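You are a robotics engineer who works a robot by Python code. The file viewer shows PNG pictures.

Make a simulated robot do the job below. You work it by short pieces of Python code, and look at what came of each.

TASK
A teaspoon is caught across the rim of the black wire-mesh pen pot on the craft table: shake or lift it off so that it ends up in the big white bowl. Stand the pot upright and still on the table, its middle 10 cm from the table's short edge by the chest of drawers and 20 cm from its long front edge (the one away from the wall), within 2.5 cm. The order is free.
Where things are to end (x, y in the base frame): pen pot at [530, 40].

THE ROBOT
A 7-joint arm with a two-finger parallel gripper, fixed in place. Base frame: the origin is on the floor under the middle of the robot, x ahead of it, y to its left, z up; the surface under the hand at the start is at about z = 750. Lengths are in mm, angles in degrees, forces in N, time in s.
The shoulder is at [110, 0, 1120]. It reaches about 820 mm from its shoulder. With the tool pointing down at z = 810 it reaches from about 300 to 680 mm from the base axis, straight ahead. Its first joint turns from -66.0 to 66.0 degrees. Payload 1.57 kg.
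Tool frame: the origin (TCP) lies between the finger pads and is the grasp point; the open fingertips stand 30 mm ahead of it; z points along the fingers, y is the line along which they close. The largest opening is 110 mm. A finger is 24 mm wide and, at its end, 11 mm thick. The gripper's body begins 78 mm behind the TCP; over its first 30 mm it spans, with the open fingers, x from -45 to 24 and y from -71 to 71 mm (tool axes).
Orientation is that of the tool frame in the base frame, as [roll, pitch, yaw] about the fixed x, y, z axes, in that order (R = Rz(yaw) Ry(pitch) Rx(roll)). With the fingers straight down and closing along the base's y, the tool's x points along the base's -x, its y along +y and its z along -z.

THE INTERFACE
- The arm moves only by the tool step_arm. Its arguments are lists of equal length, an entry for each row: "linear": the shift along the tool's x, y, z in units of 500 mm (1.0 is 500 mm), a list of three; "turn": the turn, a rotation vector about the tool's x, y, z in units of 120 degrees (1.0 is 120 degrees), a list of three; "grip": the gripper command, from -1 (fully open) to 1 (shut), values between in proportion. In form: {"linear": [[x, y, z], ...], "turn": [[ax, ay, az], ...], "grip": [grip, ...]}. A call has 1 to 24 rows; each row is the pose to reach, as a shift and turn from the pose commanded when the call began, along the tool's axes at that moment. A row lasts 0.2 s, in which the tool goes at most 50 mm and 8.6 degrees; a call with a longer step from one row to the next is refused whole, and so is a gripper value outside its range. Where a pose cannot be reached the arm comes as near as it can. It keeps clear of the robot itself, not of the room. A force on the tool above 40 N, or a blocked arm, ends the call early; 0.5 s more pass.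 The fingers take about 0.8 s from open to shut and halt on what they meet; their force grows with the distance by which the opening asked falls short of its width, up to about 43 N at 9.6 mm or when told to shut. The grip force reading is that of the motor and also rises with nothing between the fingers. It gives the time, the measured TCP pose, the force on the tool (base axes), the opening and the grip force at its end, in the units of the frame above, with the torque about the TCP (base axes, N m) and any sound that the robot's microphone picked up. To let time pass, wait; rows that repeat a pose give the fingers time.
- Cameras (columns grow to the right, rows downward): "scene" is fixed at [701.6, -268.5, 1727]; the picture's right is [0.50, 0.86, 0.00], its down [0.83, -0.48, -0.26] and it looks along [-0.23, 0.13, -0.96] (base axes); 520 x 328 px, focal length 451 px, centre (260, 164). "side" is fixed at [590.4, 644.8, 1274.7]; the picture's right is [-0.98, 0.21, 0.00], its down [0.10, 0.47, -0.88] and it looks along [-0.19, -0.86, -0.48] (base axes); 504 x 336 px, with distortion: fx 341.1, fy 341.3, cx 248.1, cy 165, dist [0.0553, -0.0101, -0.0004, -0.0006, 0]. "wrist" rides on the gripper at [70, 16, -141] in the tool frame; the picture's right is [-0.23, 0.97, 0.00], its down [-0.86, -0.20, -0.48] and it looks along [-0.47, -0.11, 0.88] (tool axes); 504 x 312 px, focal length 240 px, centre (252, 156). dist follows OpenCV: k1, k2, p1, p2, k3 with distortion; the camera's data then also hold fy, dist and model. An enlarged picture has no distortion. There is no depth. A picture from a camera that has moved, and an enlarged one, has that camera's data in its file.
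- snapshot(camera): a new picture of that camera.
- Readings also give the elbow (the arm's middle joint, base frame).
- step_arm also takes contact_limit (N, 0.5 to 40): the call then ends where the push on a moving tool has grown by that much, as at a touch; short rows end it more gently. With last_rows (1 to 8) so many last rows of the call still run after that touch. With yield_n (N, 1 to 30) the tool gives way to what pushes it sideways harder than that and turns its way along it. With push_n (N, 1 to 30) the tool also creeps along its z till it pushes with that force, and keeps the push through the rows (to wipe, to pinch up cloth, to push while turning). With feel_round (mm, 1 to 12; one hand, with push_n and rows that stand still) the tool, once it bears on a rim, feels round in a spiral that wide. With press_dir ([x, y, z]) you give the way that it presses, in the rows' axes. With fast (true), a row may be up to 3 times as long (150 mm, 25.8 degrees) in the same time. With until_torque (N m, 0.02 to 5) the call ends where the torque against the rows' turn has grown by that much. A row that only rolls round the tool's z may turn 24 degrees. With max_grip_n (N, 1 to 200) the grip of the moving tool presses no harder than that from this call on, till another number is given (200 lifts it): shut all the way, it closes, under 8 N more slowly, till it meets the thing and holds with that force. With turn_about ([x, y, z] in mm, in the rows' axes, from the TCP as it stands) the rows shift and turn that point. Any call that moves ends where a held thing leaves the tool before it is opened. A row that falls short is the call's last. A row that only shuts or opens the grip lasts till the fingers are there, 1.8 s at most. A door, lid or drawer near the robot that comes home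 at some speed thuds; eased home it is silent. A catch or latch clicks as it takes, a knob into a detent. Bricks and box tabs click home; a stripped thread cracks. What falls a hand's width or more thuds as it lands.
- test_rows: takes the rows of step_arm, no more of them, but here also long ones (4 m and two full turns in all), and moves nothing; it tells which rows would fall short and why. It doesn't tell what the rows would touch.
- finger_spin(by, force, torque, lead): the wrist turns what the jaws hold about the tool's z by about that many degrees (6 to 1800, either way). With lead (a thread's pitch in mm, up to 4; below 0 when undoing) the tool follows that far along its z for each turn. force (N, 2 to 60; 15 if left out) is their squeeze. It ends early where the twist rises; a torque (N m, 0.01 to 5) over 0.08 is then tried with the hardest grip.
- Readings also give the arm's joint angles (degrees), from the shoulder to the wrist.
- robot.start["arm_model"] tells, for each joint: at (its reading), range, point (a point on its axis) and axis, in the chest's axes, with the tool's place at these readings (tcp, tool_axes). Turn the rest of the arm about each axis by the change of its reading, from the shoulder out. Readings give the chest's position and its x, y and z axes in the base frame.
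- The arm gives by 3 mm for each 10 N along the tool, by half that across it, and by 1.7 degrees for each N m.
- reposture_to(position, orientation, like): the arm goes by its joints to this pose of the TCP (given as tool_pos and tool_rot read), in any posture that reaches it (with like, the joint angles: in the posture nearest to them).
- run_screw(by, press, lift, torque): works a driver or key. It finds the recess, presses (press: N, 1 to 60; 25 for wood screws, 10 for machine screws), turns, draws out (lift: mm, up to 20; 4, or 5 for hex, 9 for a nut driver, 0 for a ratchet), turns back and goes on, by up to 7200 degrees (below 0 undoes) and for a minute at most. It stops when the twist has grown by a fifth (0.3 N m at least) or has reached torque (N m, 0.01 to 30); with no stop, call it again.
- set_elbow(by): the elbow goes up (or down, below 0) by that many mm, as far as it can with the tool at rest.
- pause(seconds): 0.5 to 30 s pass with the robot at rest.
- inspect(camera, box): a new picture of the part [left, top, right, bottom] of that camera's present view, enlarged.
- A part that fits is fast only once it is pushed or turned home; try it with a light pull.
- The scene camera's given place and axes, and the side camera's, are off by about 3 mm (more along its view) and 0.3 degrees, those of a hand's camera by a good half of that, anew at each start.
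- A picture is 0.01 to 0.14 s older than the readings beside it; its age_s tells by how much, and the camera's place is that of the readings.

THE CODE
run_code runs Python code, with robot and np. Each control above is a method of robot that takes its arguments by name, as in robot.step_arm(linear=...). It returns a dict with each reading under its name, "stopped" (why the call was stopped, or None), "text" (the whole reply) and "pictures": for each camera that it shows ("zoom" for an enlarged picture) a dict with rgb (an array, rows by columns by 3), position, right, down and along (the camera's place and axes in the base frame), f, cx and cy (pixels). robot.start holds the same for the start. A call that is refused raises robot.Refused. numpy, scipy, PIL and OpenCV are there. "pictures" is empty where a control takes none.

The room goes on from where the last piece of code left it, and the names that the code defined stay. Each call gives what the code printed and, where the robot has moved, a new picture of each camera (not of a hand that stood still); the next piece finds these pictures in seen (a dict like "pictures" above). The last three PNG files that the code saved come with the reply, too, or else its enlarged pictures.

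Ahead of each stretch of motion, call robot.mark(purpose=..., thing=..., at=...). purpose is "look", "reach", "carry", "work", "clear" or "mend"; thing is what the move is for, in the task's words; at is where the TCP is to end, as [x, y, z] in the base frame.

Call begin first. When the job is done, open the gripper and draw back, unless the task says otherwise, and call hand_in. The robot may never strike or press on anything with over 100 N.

Request:
begin()

```text
The code runs in /workdir/runs/start0.
t: 0.0
tool_pos: [471.9, -24.8, 1081.8]
tool_rot: [180.0, 0.0, 180.0]
contact_force: [-0.3, 0.0, -0.4]
torque: [0.01, 0.0, 0.01]
grip_width: 109.8
grasp_force: 0.1
joint angles: [-3.3, 19.9, -0.1, 102.5, 0.0, 57.6, 3.2]
elbow: [251.8, 10.2, 1426.1]
chest position: [110.0, -0.6, 1121.0]
chest axes: [[1.0, 0.0002, 0.0], [-0.0002, 1.0, 0.0], [0.0, 0.0, 1.0]]
at 0 s; pictures: scene, wrist, side
```

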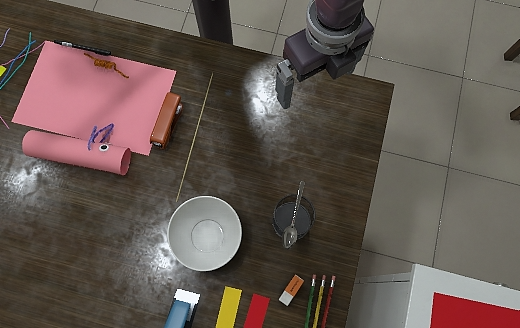

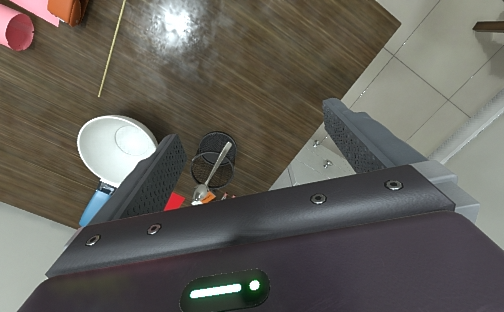

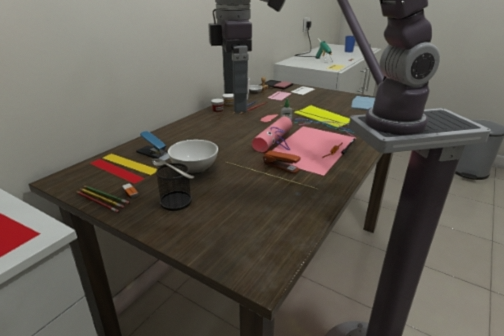

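```python
import json
from PIL import Image
print({k:v for k,v in robot.start.items() if k!='pictures'})
for k,p in robot.start['pictures'].items():
    print(k,{a:b for a,b in p.items() if a!='rgb'})
Z={}
for cam,box in [('scene',[255,170,345,260]),('side',[140,140,220,220]),('wrist',[170,120,260,210])]:
    r=robot.inspect(camera=cam,box=box)
    Z[cam]=r['pictures']['zoom']
    print(cam,{a:b for a,b in Z[cam].items() if a!='rgb'},Z[cam]['rgb'].shape)
```

```text
{'stopped': None, 'text': 't: 0.0\ntool_pos: [471.9, -24.8, 1081.8]\ntool_rot: [180.0, 0.0, 180.0]\ncontact_force: [-0.3, 0.0, -0.4]\ntorque: [0.01, 0.0, 0.01]\ngrip_width: 109.8\ngrasp_force: 0.1\njoint angles: [-3.3, 19.9, -0.1, 102.5, 0.0, 57.6, 3.2]\nelbow: [251.8, 10.2, 1426.1]\nchest position: [110.0, -0.6, 1121.0]\nchest axes: [[1.0, 0.0002, 0.0], [-0.0002, 1.0, 0.0], [0.0, 0.0, 1.0]]', 't': 0.0, 'tool_pos': [471.9, -24.8, 1081.8], 'tool_rot': [180.0, 0.0, 180.0], 'contact_force': [-0.3, 0.0, -0.4], 'torque': [0.01, 0.0, 0.01], 'grip_width': 109.8, 'grasp_force': 0.1, 'joint angles': [-3.3, 19.9, -0.1, 102.5, 0.0, 57.6, 3.2], 'elbow': [251.8, 10.2, 1426.1], 'chest position': [110.0, -0.6, 1121.0], 'chest axes': [[1.0, 0.0002, 0.0], [-0.0002, 1.0, 0.0], [0.0, 0.0, 1.0]], 'arm_model': {'at': [-3.25, 19.92, -0.07, 102.51, 0.02, 57.56, 3.16], 'range': [[-64.0, 64.0], [-84.0, 118.0], [-147.0, 147.0], [2.0, 147.0], [-164.0, 164.0], [-115.0, 115.0], [-172.0, 172.0]], 'point': [[0.0, 0.0, -114.0], [0.0, 0.0, 0.0], [34.3, 2.0, 94.9], [139.7, 7.9, 307.1], [219.8, 12.4, 288.0], [362.0, -26.2, 199.2], [362.0, -26.2, 135.2]], 'axis': [[0.0, 0.0, -1.0], [-0.0568, 0.9984, 0.0], [0.3402, 0.0193, 0.9402], [-0.0556, 0.9985, -0.0004], [0.8427, 0.0467, -0.5364], [-0.0554, 0.9985, -0.0001], [0.0001, -0.0001, -1.0]], 'slides':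 [False, False, False, False, False, False, False], 'tcp': [362.0, -26.2, -37.8], 'tool_axes': [[-1.0, -0.0003, -0.0001], [-0.0003, 1.0, -0.0001], [0.0001, -0.0001, -1.0]]}}
scene {'position': array([ 701.6, -268.5, 1727. ]), 'right': array([0.5028, 0.8644, 0.    ]), 'down': array([ 0.8337, -0.4849, -0.2643]), 'along': array([-0.2285,  0.1329, -0.9644]), 'f': 450.6, 'cx': 260.0, 'cy': 164.0, 'age_s': 0.093}
wrist {'position': array([ 402.1,   -9.8, 1224.4]), 'right': array([ 2.259e-01,  9.742e-01, -4.000e-04]), 'down': array([ 0.8553, -0.1981,  0.4789]), 'along': array([ 0.4664, -0.1085, -0.8779]), 'f': 240.4, 'cx': 252.0, 'cy': 156.0, 'age_s': 0.097}
side {'position': array([ 590.4,  644.8, 1274.7]), 'right': array([-0.9771,  0.2126,  0.    ]), 'down': array([ 0.1017,  0.4672, -0.8783]), 'along': array([-0.1867, -0.8582, -0.4782]), 'f': 341.1, 'cx': 248.1, 'cy': 165.0, 'fy': 341.3, 'dist': array([ 0.0553, -0.0101, -0.0004, -0.0006,  0.    ]), 'model': 'radial', 'age_s': 0.098}
scene {'position': array([ 701.6, -268.5, 1727. ]), 'right': array([0.5028, 0.8644, 0.    ]), 'down': array([ 0.8337, -0.4849, -0.2643]), 'along': array([-0.2285,  0.1329, -0.9644]), 'f': 1642.1, 'cx': 114.2, 'cy': -21.9, 'age_s': 0.093} (328, 520, 3)
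side {'position': array([ 590.4,  644.8, 1274.7]), 'right': array([-0.9771,  0.2126,  0.    ]), 'down': array([ 0.1017,  0.4672, -0.8783]), 'along': array([-0.1867, -0.8582, -0.4782]), 'f': 1417.3, 'cx': 533.4, 'cy': 103.5, 'age_s': 0.098} (332, 504, 3)
wrist {'position': array([ 402.1,   -9.8, 1224.4]), 'right': array([ 2.259e-01,  9.742e-01, -4.000e-04]), 'down': array([ 0.8553, -0.1981,  0.4789]), 'along': array([ 0.4664, -0.1085, -0.8779]), 'f': 833.2, 'cx': 380.3, 'cy': 124.8, 'age_s': 0.097} (312, 504, 3)
at 0 s; pictures: 002_zoom.png, 003_zoom.png, 004_zoom.png
```

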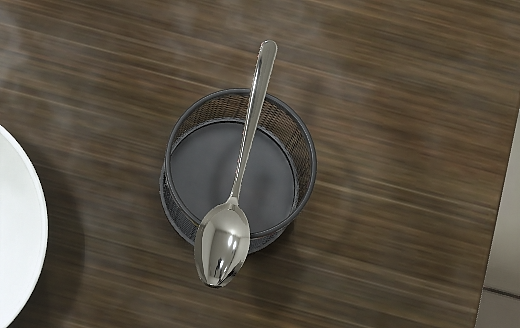

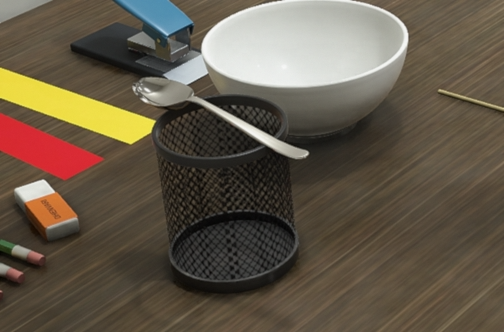

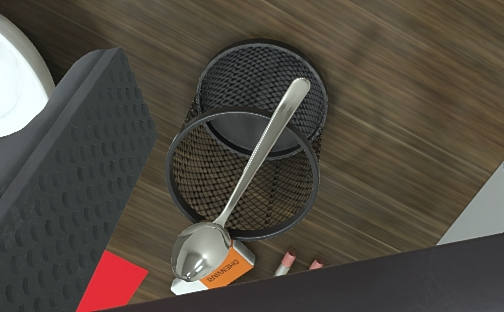

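```python
import cv2
from scipy.spatial.transform import Rotation as Rot
from scipy.optimize import least_squares
def ray(p,u,v):
    if 'dist' in p:
        K=np.array([[p['f'],0,p['cx']],[0,p.get('fy',p['f']),p['cy']],[0,0,1]])
        x,y=cv2.undistortPoints(np.array([[[u,v]]],float),K,np.array(p['dist']))[0,0]
    else:
        x=(u-p['cx'])/p['f'];y=(v-p['cy'])/p['f']
    d=np.array(p['along'])+x*np.array(p['right'])+y*np.array(p['down'])
    return np.array(p['position'],float),d/np.linalg.norm(d)
def onz(p,u,v,z):
    o,d=ray(p,u,v);return o+d*(z-o[2])/d[2]
def tri(obs):
    A=np.zeros((3,3));b=np.zeros(3);rs=[]
    for p,u,v in obs:
        o,d=ray(p,u,v);M=np.eye(3)-np.outer(d,d);A+=M;b+=M@o;rs.append((o,M))
    x=np.linalg.solve(A,b)
    return x.round(1),[round(float(np.linalg.norm(M@(x-o))),1) for o,M in rs]
def proj(p,X):
    X=np.atleast_2d(X)-np.array(p['position'])
    z=X@np.array(p['along']);x=X@np.array(p['right'])/z;y=X@np.array(p['down'])/z
    if 'dist' in p:
        k=p['dist'];r2=x*x+y*y;s=1+k[0]*r2+k[1]*r2*r2;x=x*s;y=y*s
    return np.stack([p['cx']+p['f']*x,p['cy']+p['f']*y],1)
sc,si,wr=Z['scene'],Z['side'],Z['wrist']
print('handle end',tri([(sc,270,41),(si,309,155),(wr,305,78)]))
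print('bowl tip',tri([(sc,213,287),(si,132,86),(wr,181,280)]))
print('neck',tri([(sc,234,198),(si,193,98),(wr,221,222)]))
print('rim c',tri([(sc,240,163),(si,221,130),(wr,243,172)]))
print('base c',tri([(sc,230,185),(si,234,251),(wr,262,98)]))
S=robot.start['pictures']
for uv in [(394,83),(300,63),(200,41),(372,188),(348,305)]:
    print(uv,onz(S['scene'],*uv,750).round(1))
print('corner',tri([(S['scene'],394,83),(S['side'],272,309),(S['wrist'],401,23)]))
print('bowl',tri([(S['scene'],204.5,233),(S['side'],193,150)]))
for cam,box in [('scene',[155,185,255,280]),('scene',[360,60,420,110]),('side',[240,280,300,330])]:
    r=robot.inspect(camera=cam,box=box)
    Z[cam+str(box[0])]=r['pictures']['zoom']
```

```text
handle end (array([567.3, -89.2, 846.4]), [1.9, 0.8, 2.2])
bowl tip (array([ 668.6, -187.2,  854.8]), [2.7, 1.8, 1.2])
neck (array([ 632.8, -152.8,  859.1]), [2.1, 0.7, 2.5])
rim c (array([ 616.8, -138.1,  841.9]), [1.9, 0.8, 2.2])
base c (array([ 617. , -137.9,  752.6]), [1.6, 1.2, 1.1])
(394, 83) [457.8 239.9 750. ]
(300, 63) [301.4  75.1 750. ]
(200, 41) [ 128.9 -104.1  750. ]
(372, 188) [642.6  52.9 750. ]
(348, 305) [ 823.4 -128.6  750. ]
corner (array([457.7, 241.4, 748.4]), [0.7, 0.6, 0.7])
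bowl (array([ 554.5, -311.9,  814.1]), [0.7, 0.7])
at 0 s; pictures: 005_zoom.png, 006_zoom.png, 007_zoom.png
```

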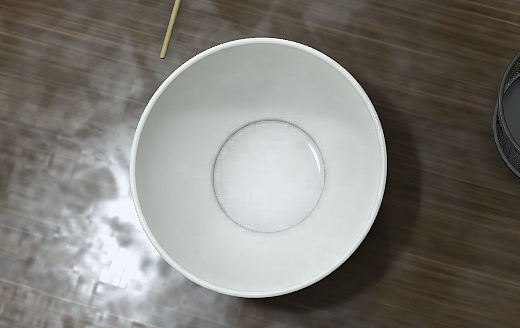

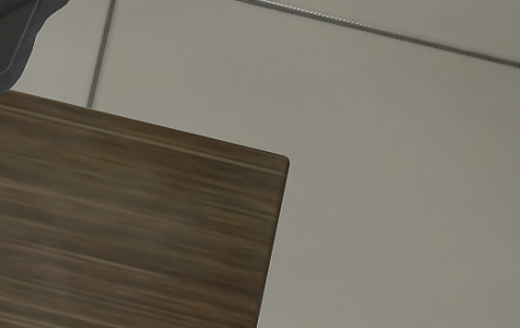

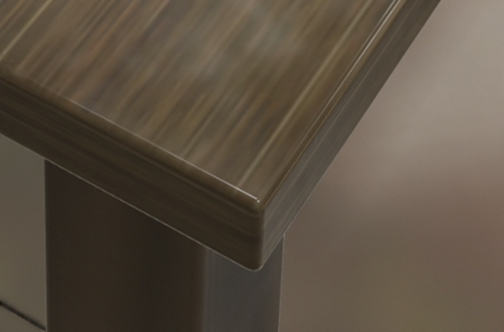

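```python
def zoom(cam,box):
    return robot.inspect(camera=cam,box=box)['pictures']['zoom']
def circ(c,r,n=120):
    a=np.linspace(0,2*np.pi,n);return np.stack([c[0]+r*np.cos(a),c[1]+r*np.sin(a),np.full(n,c[2])],1)
def show(items,name,s=2):
    ims=[]
    for p,curves in items:
        im=cv2.resize(np.ascontiguousarray(p['rgb']),None,fx=s,fy=s,interpolation=cv2.INTER_CUBIC)
        for C in curves:
            for u,v in proj(p,C):
                cv2.circle(im,(int(round(u*s)),int(round(v*s))),1,(255,0,0),-1)
        ims.append(im)
    w=max(i.shape[1] for i in ims)
    Image.fromarray(np.vstack([np.pad(i,((0,0),(0,w-i.shape[1]),(0,0))) for i in ims])).save(name)
zb=zoom('side',[160,128,226,184]); zs=zoom('side',[146,154,202,212]); zc=zoom('scene',[262,178,326,250])
pot=[circ([617,-138,842],41),circ([617,-138,752],39)]
bowl=[circ([554.5,-311.9,814],75),circ([554.5,-311.9,757],35)]
show([(zb,bowl),(Z['scene155'],bowl)],'a.png')
show([(zs,pot),(zc,pot)],'b.png')
print(tri([(Z['scene360'],290,156),(Z['side240'],260,207),(S['wrist'],401,23)]))
```

```text
(array([459. , 243. , 745.1]), [0.5, 1.2, 1.3])
at 0 s; pictures: a.png, b.png
```

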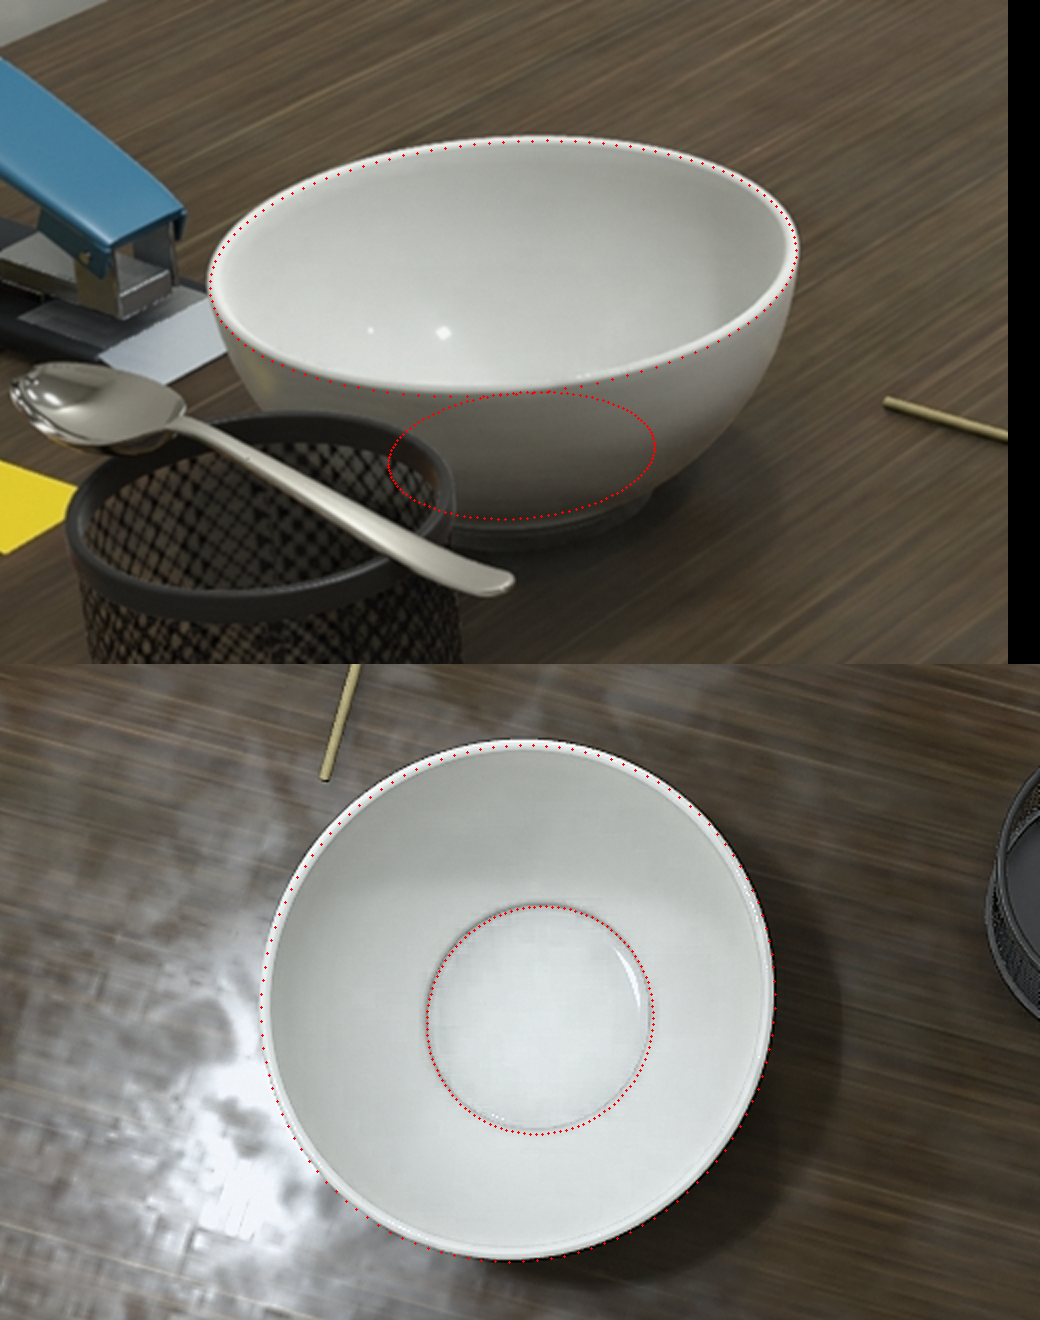

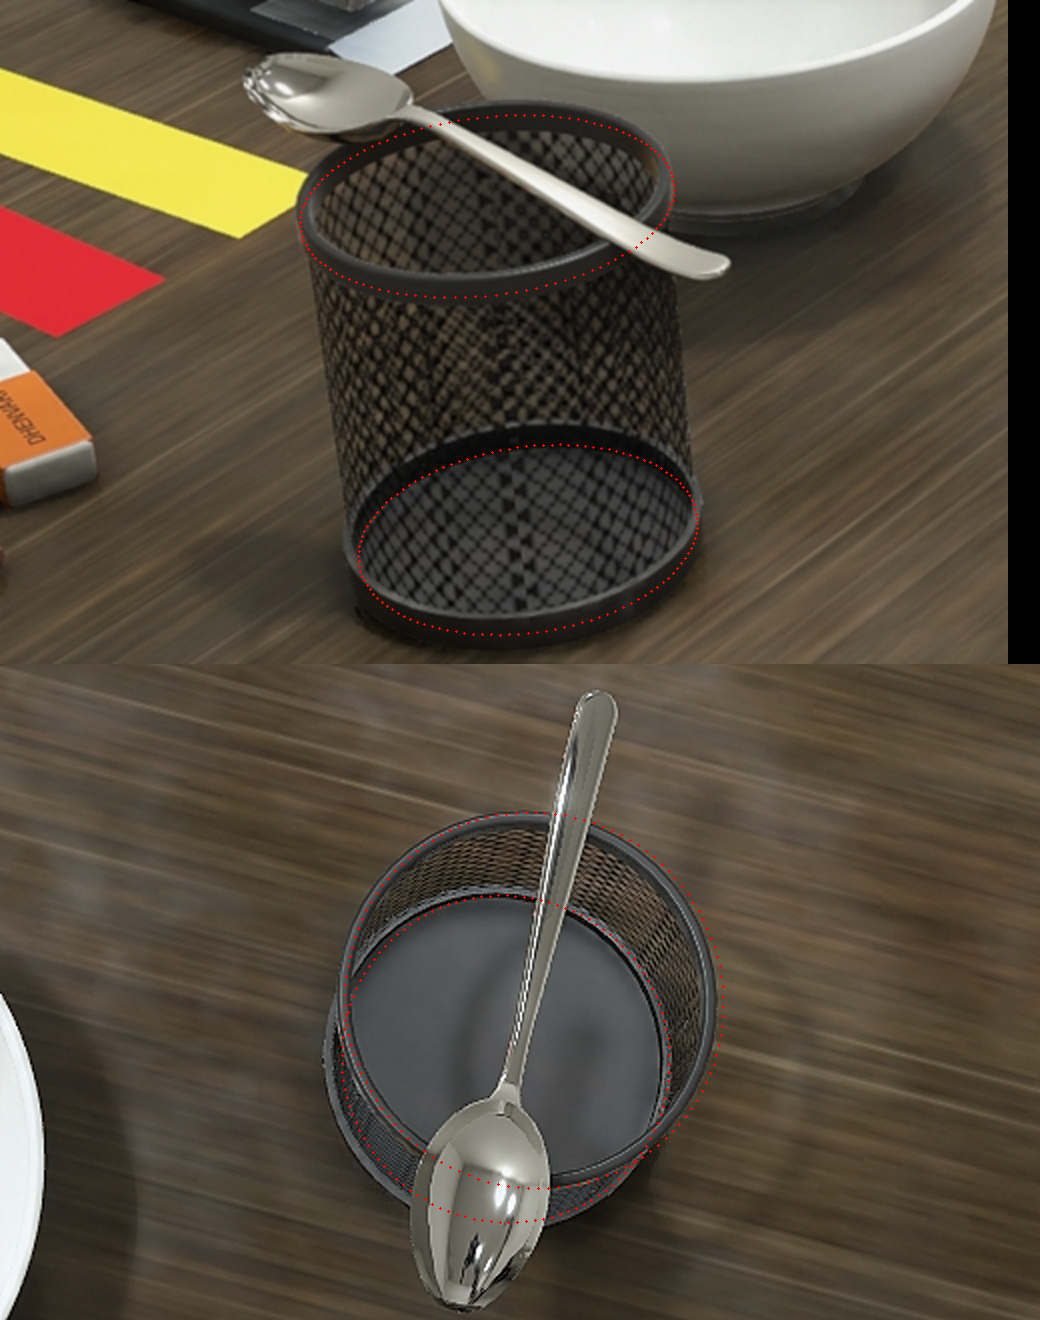

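```python
from scipy.spatial.transform import Slerp
from scipy.interpolate import CubicSpline
last=robot.start
def pose(r=None):
    r=r or last
    return np.array(r['tool_pos'],float),Rot.from_euler('xyz',r['tool_rot'],degrees=True)
def gv(w): return float(np.clip(1-2*w/110,-1,1))
def ori(yaw,lean=0):
    return Rot.from_euler('z',yaw,degrees=True)*Rot.from_euler('y',-lean,degrees=True)*Rot.from_euler('xyz',[180,0,180],degrees=True)
def ease(n):
    t=np.arange(1,n+1)/n;return 0.5-0.5*np.cos(np.pi*t)
def bez(P,s):
    P=[np.array(p,float) for p in P]
    while len(P)>1: P=[(1-s)*a+s*b for a,b in zip(P[:-1],P[1:])]
    return P[0]
def rows(ps,Rs,gs):
    p0,R0=pose()
    return dict(linear=[(R0.inv().apply(p-p0)/500).tolist() for p in ps],
                turn=[((R0.inv()*R).as_rotvec(degrees=True)/120).tolist() for R in Rs],grip=[float(g) for g in gs])
def path(ctrl,R1,n,g0,g1=None,rspan=(0,1),gspan=(0,1)):
    p0,R0=pose();g1=g0 if g1 is None else g1
    sl=Slerp([0,1],Rot.concatenate([R0,R1]));s=ease(n)
    f=lambda x,sp:float(np.clip((x-sp[0])/(sp[1]-sp[0]),0,1))
    return rows([bez([p0]+list(ctrl),x) for x in s],[sl(f(x,rspan)) for x in s],[g0+(g1-g0)*f(x,gspan) for x in s])
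def go(rw,**k):
    global last
    last=robot.step_arm(**rw,**k);print(last['text']);return last
Rg=ori(-44,30);zt=Rg.apply([0,0,1]);print(zt,Rg.apply([1,0,0]))
G=np.array([617,-137.5,854.])
pre=G-zt*(20+60)
rw=path([pre-zt*50,pre],Rg,12,-1,gv(36))
t=robot.test_rows(**rw);print(t['text'])
for P,R in [(G-zt*20,Rg),([545,-302,810],ori(-44,0)),([545,-302,920],ori(-44,0)),([617,-138,825],ori(-44,0)),([617,-138,920],ori(-44,0)),([530,36,825],ori(-20,0))]:
    print(robot.test_rows(**rows([np.array(P,float)],[R],[0]))['text'])
```

```text
[ 0.3596699  -0.34732919 -0.8660254 ] [-0.62296654  0.6015918  -0.5       ]
every row is in reach
every row is in reach
every row is in reach
every row is in reach
every row is in reach
every row is in reach
every row is in reach
at 0 s; pictures: scene, wrist, side
```

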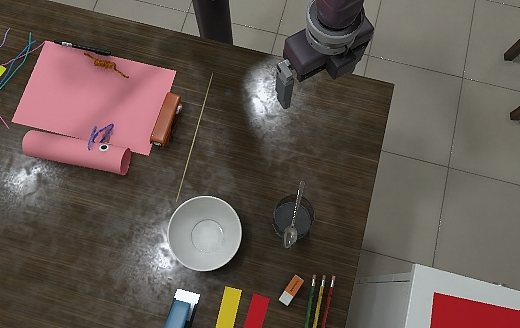

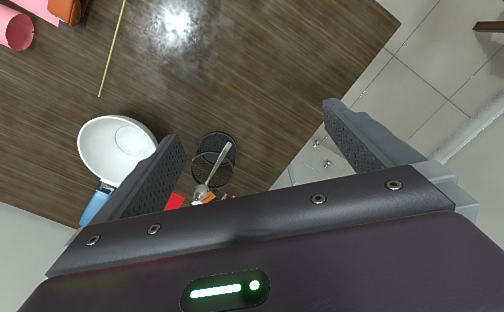

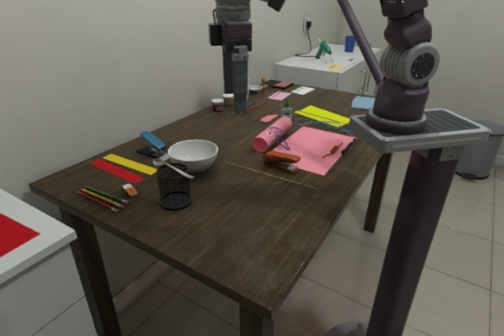

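```python
pre=G-zt*(20+50)
robot.mark(purpose='reach',thing='teaspoon',at=(G-zt*20).round(1).tolist())
go(path([pre-zt*50,pre],Rg,12,-1,gv(36)))
w1=zoom('wrist',[172,70,332,200]);s1=zoom('side',[140,130,220,210]);c1=zoom('scene',[255,160,345,255])
```

```text
t: 2.9
tool_pos: [590.9, -115.7, 915.7]
tool_rot: [-179.9, 30.0, 135.9]
contact_force: [-0.7, -0.1, 0.2]
torque: [0.01, -0.01, 0.01]
grip_width: 37.0
grasp_force: 0.0
joint angles: [-20.7, 54.2, -29.3, 105.2, 9.5, 4.4, 41.4]
elbow: [383.1, 90.8, 1299.6]
joints allow a turn about the tool's z of: [180.0, -310.0]
chest position: [110.0, -0.6, 1121.0]
chest axes: [[1.0, 0.0, 0.0], [0.0, 1.0, 0.0], [0.0, 0.0, 1.0]]
at 3 s; pictures: scene, wrist, side, 020_zoom.png, 021_zoom.png, 022_zoom.png
```

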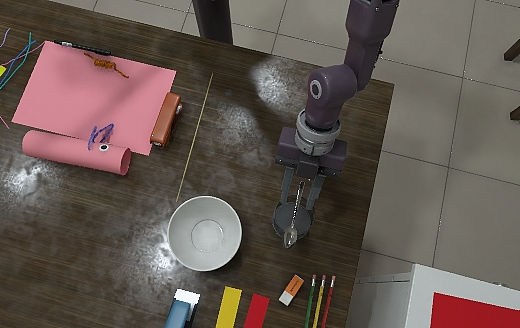

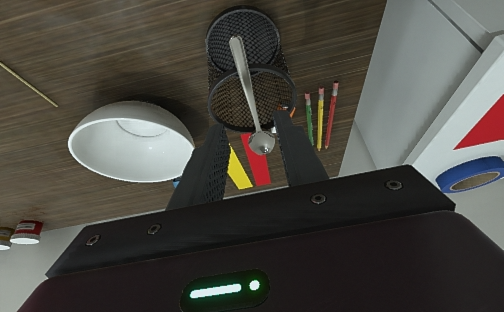

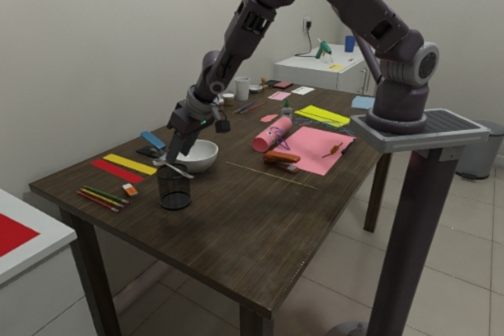

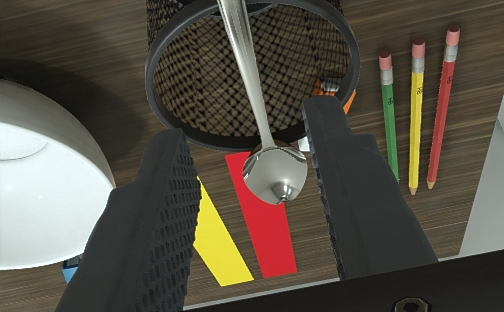

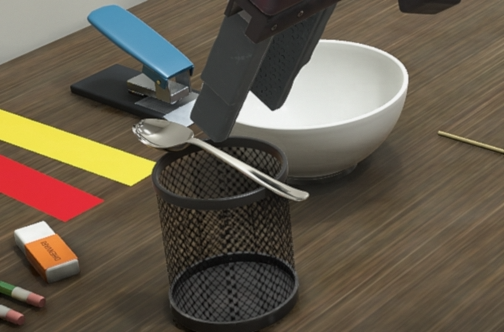

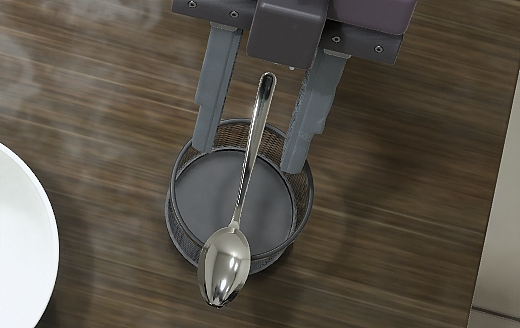

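```python
w2=zoom('wrist',[160,20,340,165])
def fingers(p,R,w):
    out=[]
    for sgn in(-1,1):
        for y in (w/2,w/2+11):
            out+= [[x,sgn*y,30] for x in np.linspace(-12,12,13)]
    return p+R.apply(np.array(out))
p,R=pose()
line=np.vstack([np.linspace([567.3,-89.2,846.4],[632.8,-152.8,859.1],30),np.linspace([632.8,-152.8,859.1],[668.6,-187.2,854.8],10)])
cur=[fingers(p,R,37),line,circ([617,-138,845],40.5)]
show([(w2,cur),(w1,cur)],'a.png');show([(s1,cur),(c1,cur)],'b.png')
```

```text
at 3 s; pictures: a.png, b.png
```

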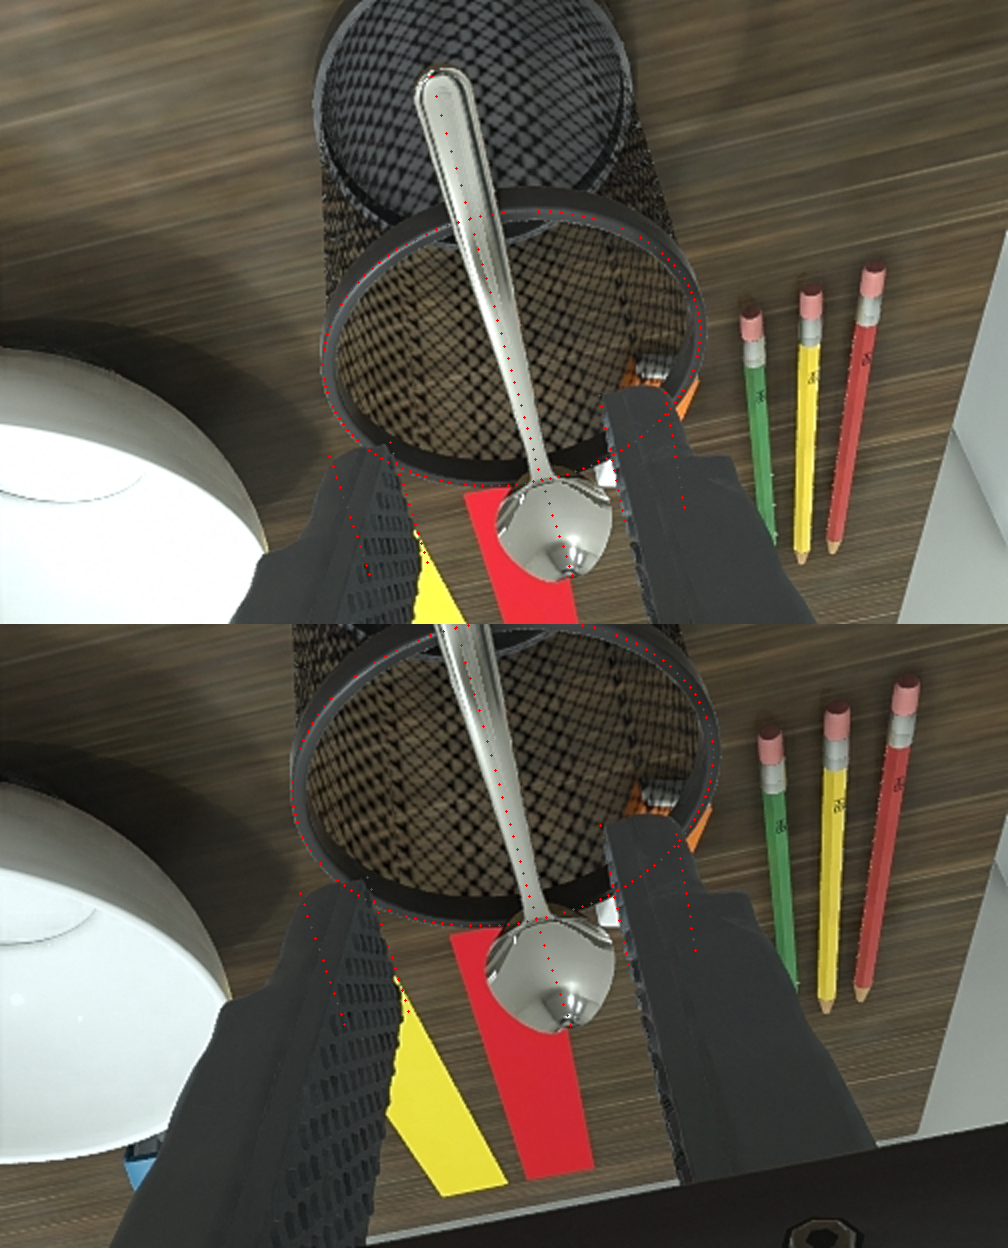

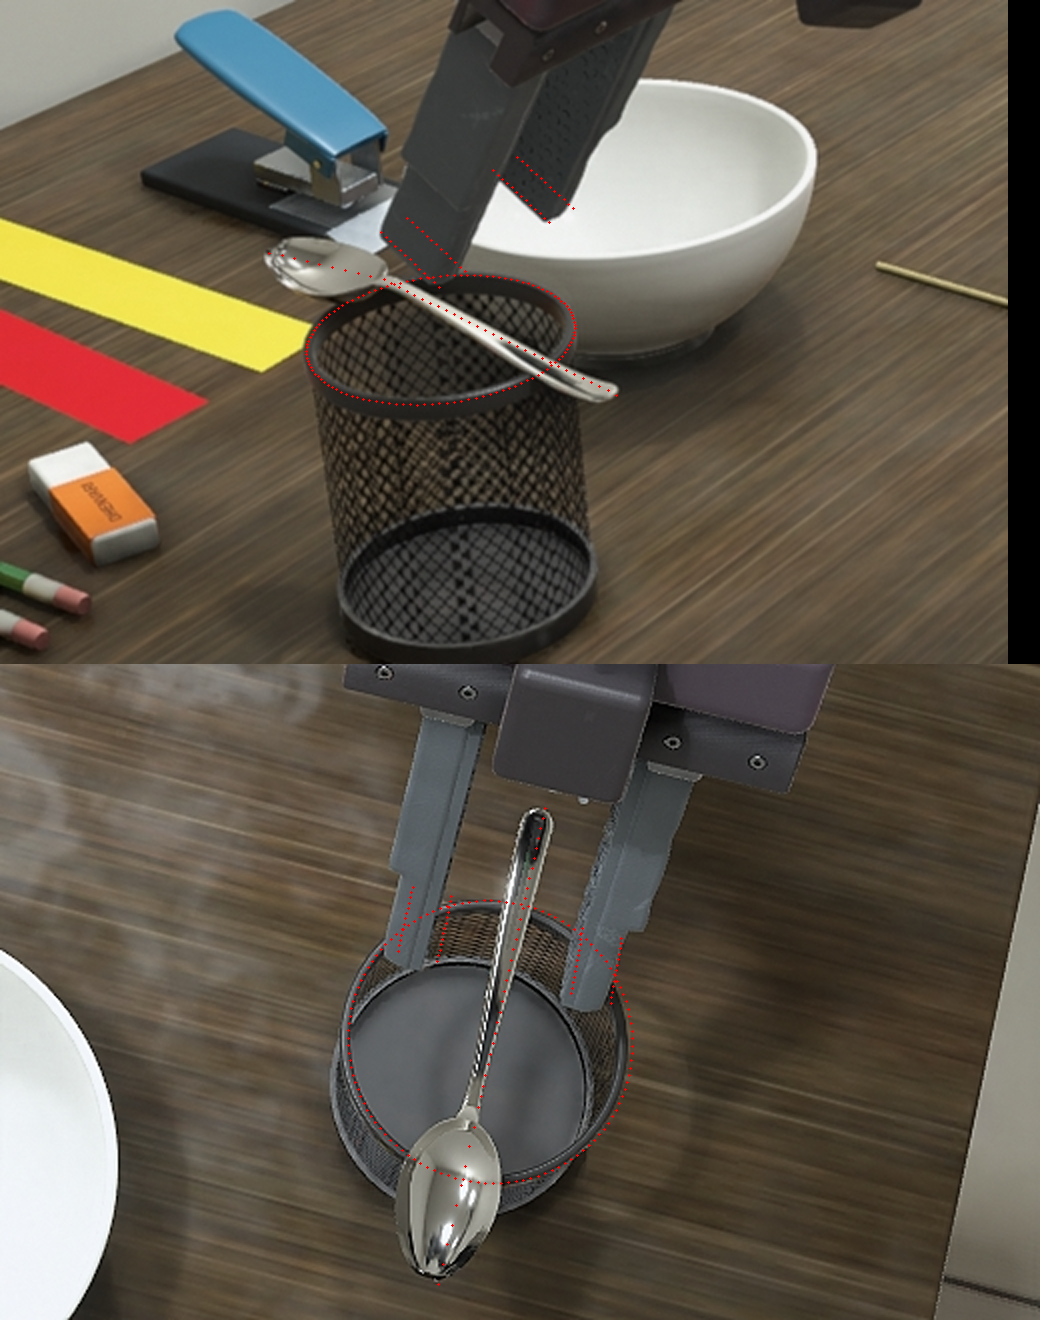

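```python
G=np.array([616.8,-136.8,853.5])
robot.mark(purpose='reach',thing='teaspoon',at=(G-zt*19).round(1).tolist())
rw=path([G-zt*19],Rg,6,gv(36),gv(24),gspan=(0,0.5))
for k in ('linear','turn'): rw[k].append(rw[k][-1])
rw['grip'].append(1.0)
go(rw,max_grip_n=16)
w1=zoom('wrist',[160,40,340,190]);s1=zoom('side',[140,130,220,210]);c1=zoom('scene',[255,160,345,255])
```

```text
t: 6.0
tool_pos: [610.5, -129.8, 869.9]
tool_rot: [180.0, 29.8, 136.2]
contact_force: [-0.1, -0.6, 0.3]
torque: [-0.02, -0.04, -0.01]
grip_width: 5.1
grasp_force: 26.5
joint angles: [-16.3, 61.7, -26.5, 98.8, 9.4, 2.2, 41.5]
elbow: [408.3, 74.5, 1255.6]
joints allow a turn about the tool's z of: [180.0, -330.0]
chest position: [110.0, -0.6, 1121.0]
chest axes: [[1.0, 0.0, 0.0], [0.0, 1.0, 0.0], [0.0, 0.0, 1.0]]
at 6 s; pictures: scene, wrist, side, 026_zoom.png, 027_zoom.png, 028_zoom.png
```

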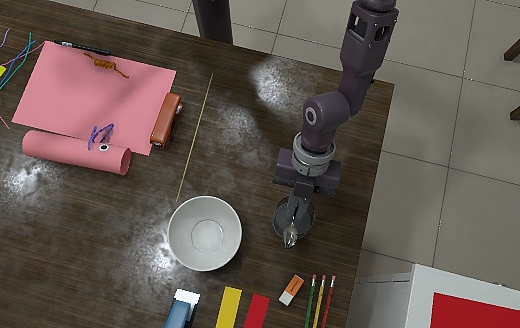

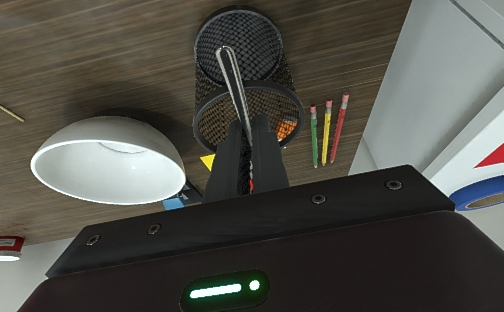

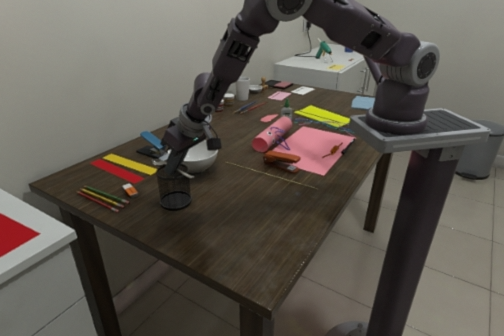

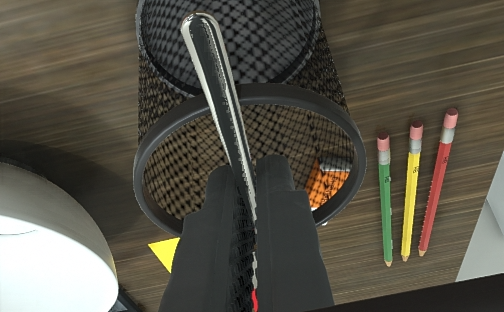

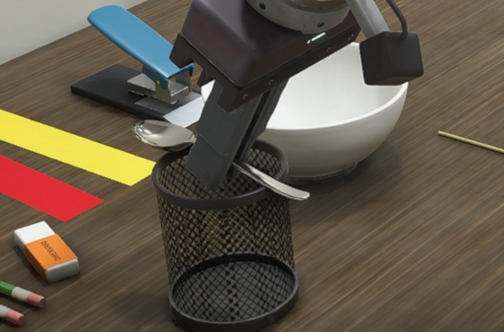

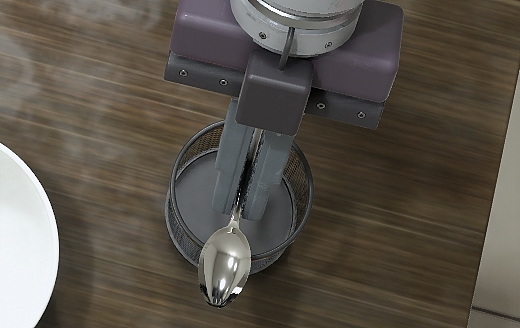

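```python
p,R=pose()
h=np.array([np.cos(np.radians(-44)),np.sin(np.radians(-44)),0])
sp=np.vstack([line,[[645,-165,846],[652,-171,846.5],[661,-180,850]]])
spT=R.inv().apply(sp-p);GT=R.inv().apply(G-p)
B=np.array([554.5,-311,816.])
wb=zoom('wrist',[20,100,200,215])
show([(wb,[circ(B,73.5),circ([554.5,-311,758],35)]),(S['wrist'],[circ(B,73.5),circ([554.5,-311,758],35,40)])],'a.png')
Rr=ori(-44,2)
Gr=B-19*h;Gr[2]=797
Pr=Gr-Rr.apply(GT);print(Pr)
q=Pr+Rr.apply(spT)-B
print(np.c_[q@h,q[:,2]+816].round(1)[[0,3,6,29,39,40,41,42]])
Pa=Pr+[0,0,18]
ctrl=[p+[0,0,75],Pa+[0,0,110],Pa]
sl=Slerp([0,1],Rot.concatenate([R,Rr]))
for s in ease(14):
    pp=bez([p]+ctrl,s);RR=sl(np.clip((s-0.15)/0.7,0,1))
    X=np.vstack([pp+RR.apply(spT),fingers(pp,RR,5)])
    dp=np.hypot(np.maximum(np.hypot(X[:,0]-617,X[:,1]+138)-41,0),np.maximum(X[:,2]-846,0)).min()
    db=np.hypot(np.hypot(X[:,0]-B[0],X[:,1]-B[1])-73.5,X[:,2]-816).min()
    print(pp.round(0),round(dp),round(db))
rw=path(ctrl,Rr,14,1,rspan=(0.15,0.85));print(robot.test_rows(**rw)['text'])
```

```text
[ 540.83884358 -296.84583217  815.88747407]
[[-83.1 822.7]
 [-74.1 819.5]
 [-65.1 816.3]
 [  3.6 791.4]
 [ 45.5 764.4]
 [ 12.8 771.8]
 [ 21.1 767.9]
 [ 34.  765.1]]
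[ 610. -130.  873.] 0 100
[ 610. -131.  880.] 2 102
[ 608. -135.  892.] 14 104
[ 604. -145.  904.] 26 102
[ 597. -162.  915.] 36 94
[ 587. -186.  921.] 43 82
[ 576. -213.  921.] 53 69
[ 564. -241.  915.] 70 59
[ 554. -264.  902.] 88 47
[ 547. -281.  885.] 103 36
[ 543. -291.  866.] 113 30
[ 541. -296.  849.] 118 34
[ 541. -297.  838.] 119 24
[ 541. -297.  834.] 119 20
every row is in reach
at 6 s; pictures: scene, wrist, side, a.png
```

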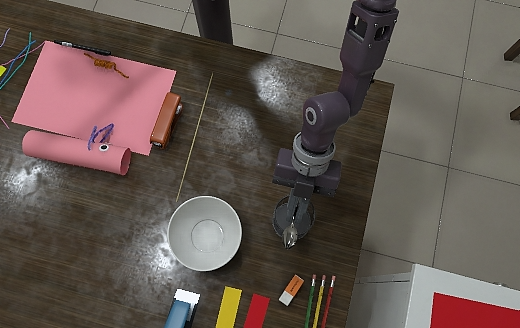

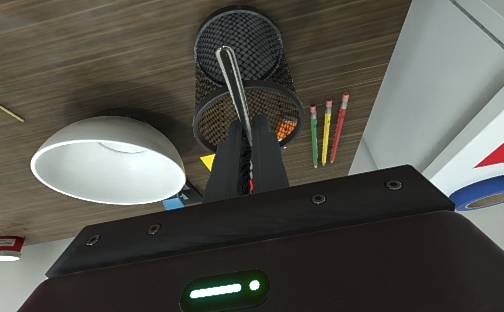

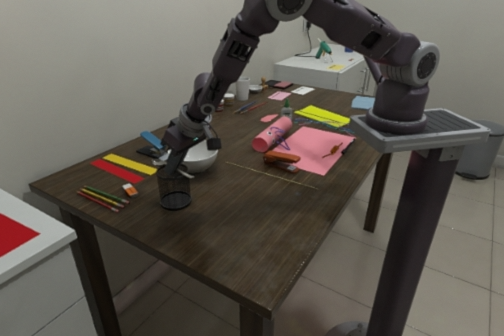

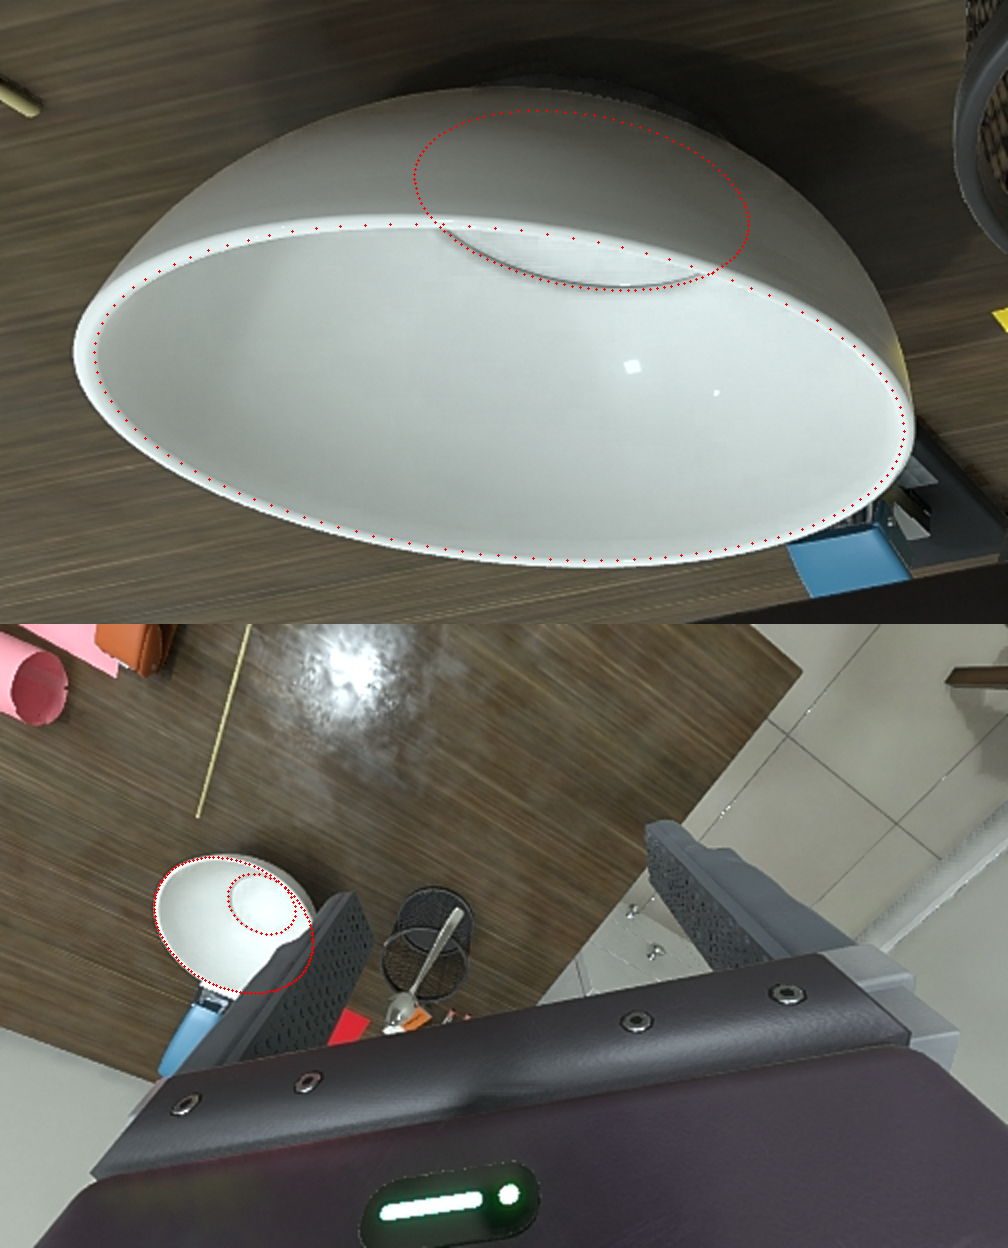

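```python
robot.mark(purpose='carry',thing='teaspoon',at=Pr.round(1).tolist())
go(rw)
w1=zoom('wrist',[110,0,390,190]);s1=zoom('side',[150,120,235,200]);c1=zoom('scene',[155,180,255,280])
p,R=pose()
cur=[fingers(p,R,5),p+R.apply(spT),circ(B,73.5),circ([554.5,-311,758],35)]
show([(w1,cur),(s1,cur)],'a.png')
```

```text
t: 9.0
tool_pos: [540.8, -295.8, 831.9]
tool_rot: [179.9, 2.4, 135.9]
contact_force: [0.9, -0.3, -0.3]
torque: [0.02, 0.0, 0.04]
grip_width: 5.5
grasp_force: 18.1
joint angles: [29.3, 67.3, 0.4, 68.4, -1.3, 41.9, 15.9]
elbow: [391.9, -157.3, 1224.3]
joints allow a turn about the tool's z of: [180.0, -230.0]
chest position: [110.0, -0.6, 1121.0]
chest axes: [[1.0, 0.0, 0.0], [0.0, 1.0, 0.0], [0.0, 0.0, 1.0]]
at 9 s; pictures: scene, wrist, side, a.png
```

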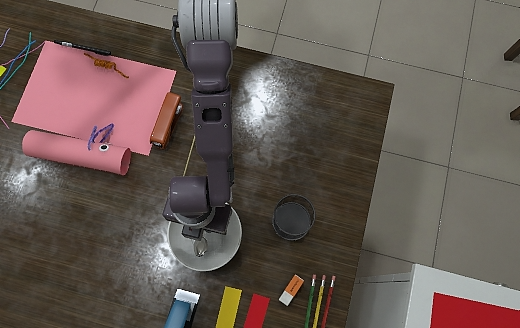

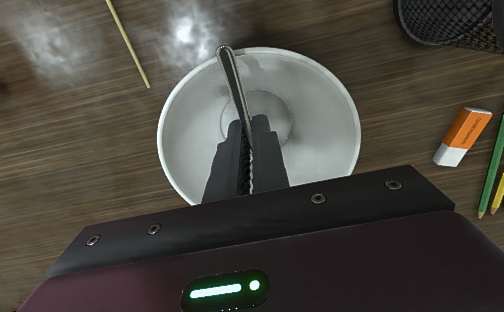

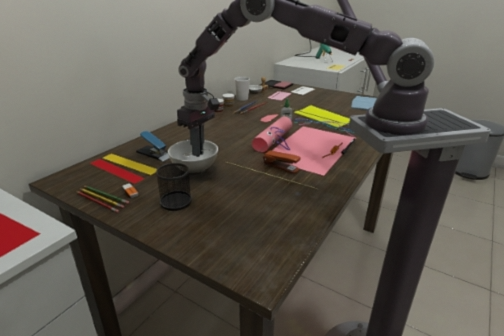

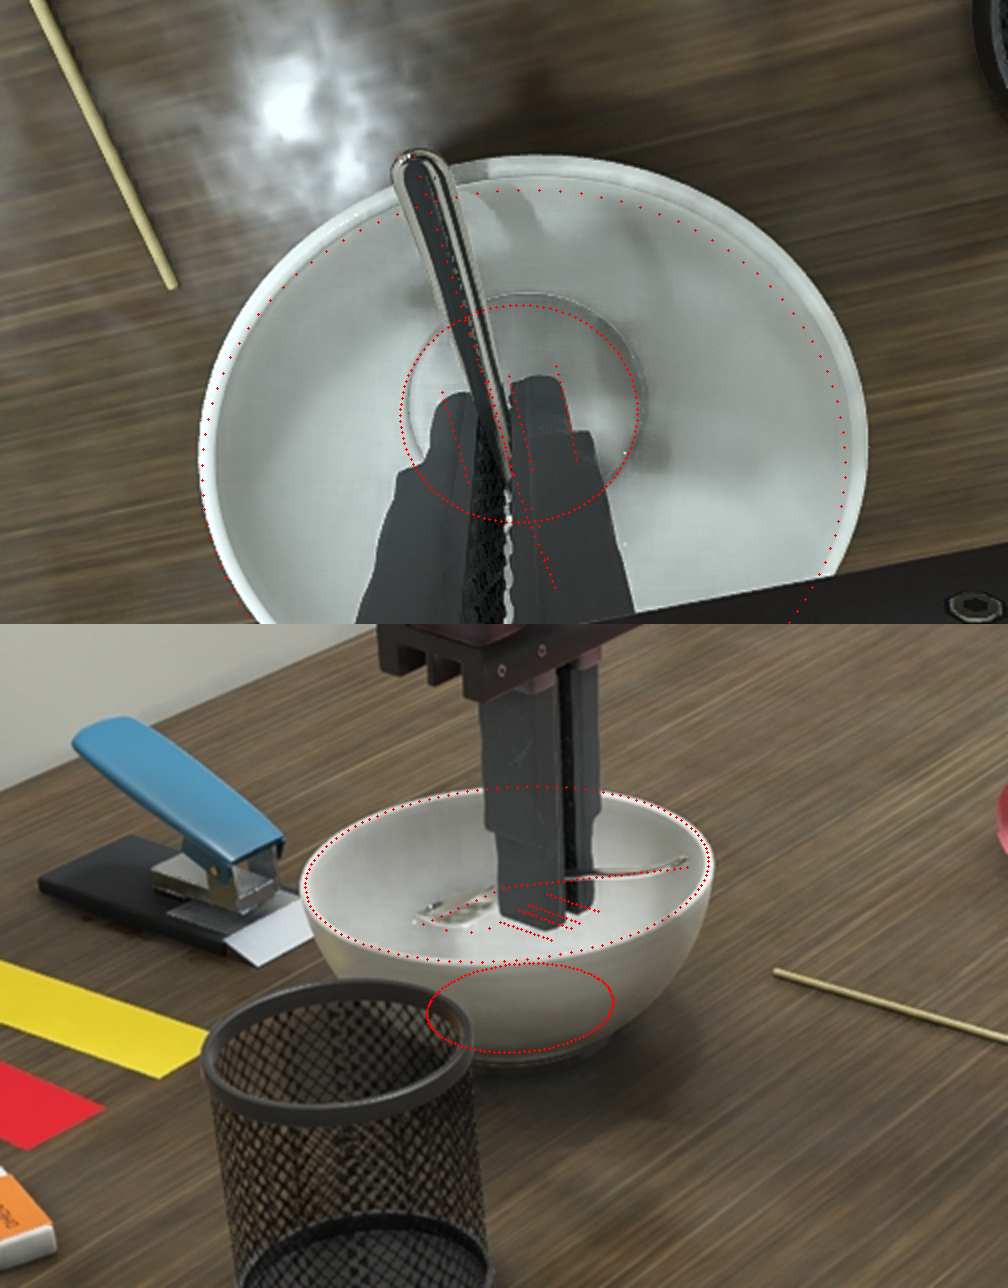

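```python
ty=Rr.apply([0,1,0])
Pf=Pr-3.5*h+2*ty+[0,0,-4]
robot.mark(purpose='carry',thing='teaspoon',at=Pf.round(1).tolist())
p,R=pose()
go(rows([p+(Pf-p)*s for s in (0.25,0.5,0.68,0.8,0.9,1)],[R]*6,[1]*6),contact_limit=2.0)
w1=zoom('wrist',[110,0,390,190]);s1=zoom('side',[150,120,235,200]);c1=zoom('scene',[155,180,255,280])
```

```text
t: 10.7
tool_pos: [541.0, -292.6, 817.1]
tool_rot: [179.8, 2.4, 135.8]
contact_force: [-0.2, -0.8, -0.8]
torque: [0.05, 0.03, 0.03]
grip_width: 5.5
grasp_force: 17.8
joint angles: [29.1, 69.1, 0.3, 68.4, -1.2, 40.1, 16.0]
elbow: [391.6, -155.6, 1213.8]
joints allow a turn about the tool's z of: [180.0, -230.0]
chest position: [110.0, -0.6, 1121.0]
chest axes: [[1.0, 0.0, 0.0], [0.0, 1.0, 0.0], [0.0, 0.0, 1.0]]
stopped in row 6: the force on the tool changed by as much as was asked; the commanded pose now lies on the row's line, as far along as the tool got
at 11 s; pictures: scene, wrist, side, 039_zoom.png, 040_zoom.png, 041_zoom.png
```

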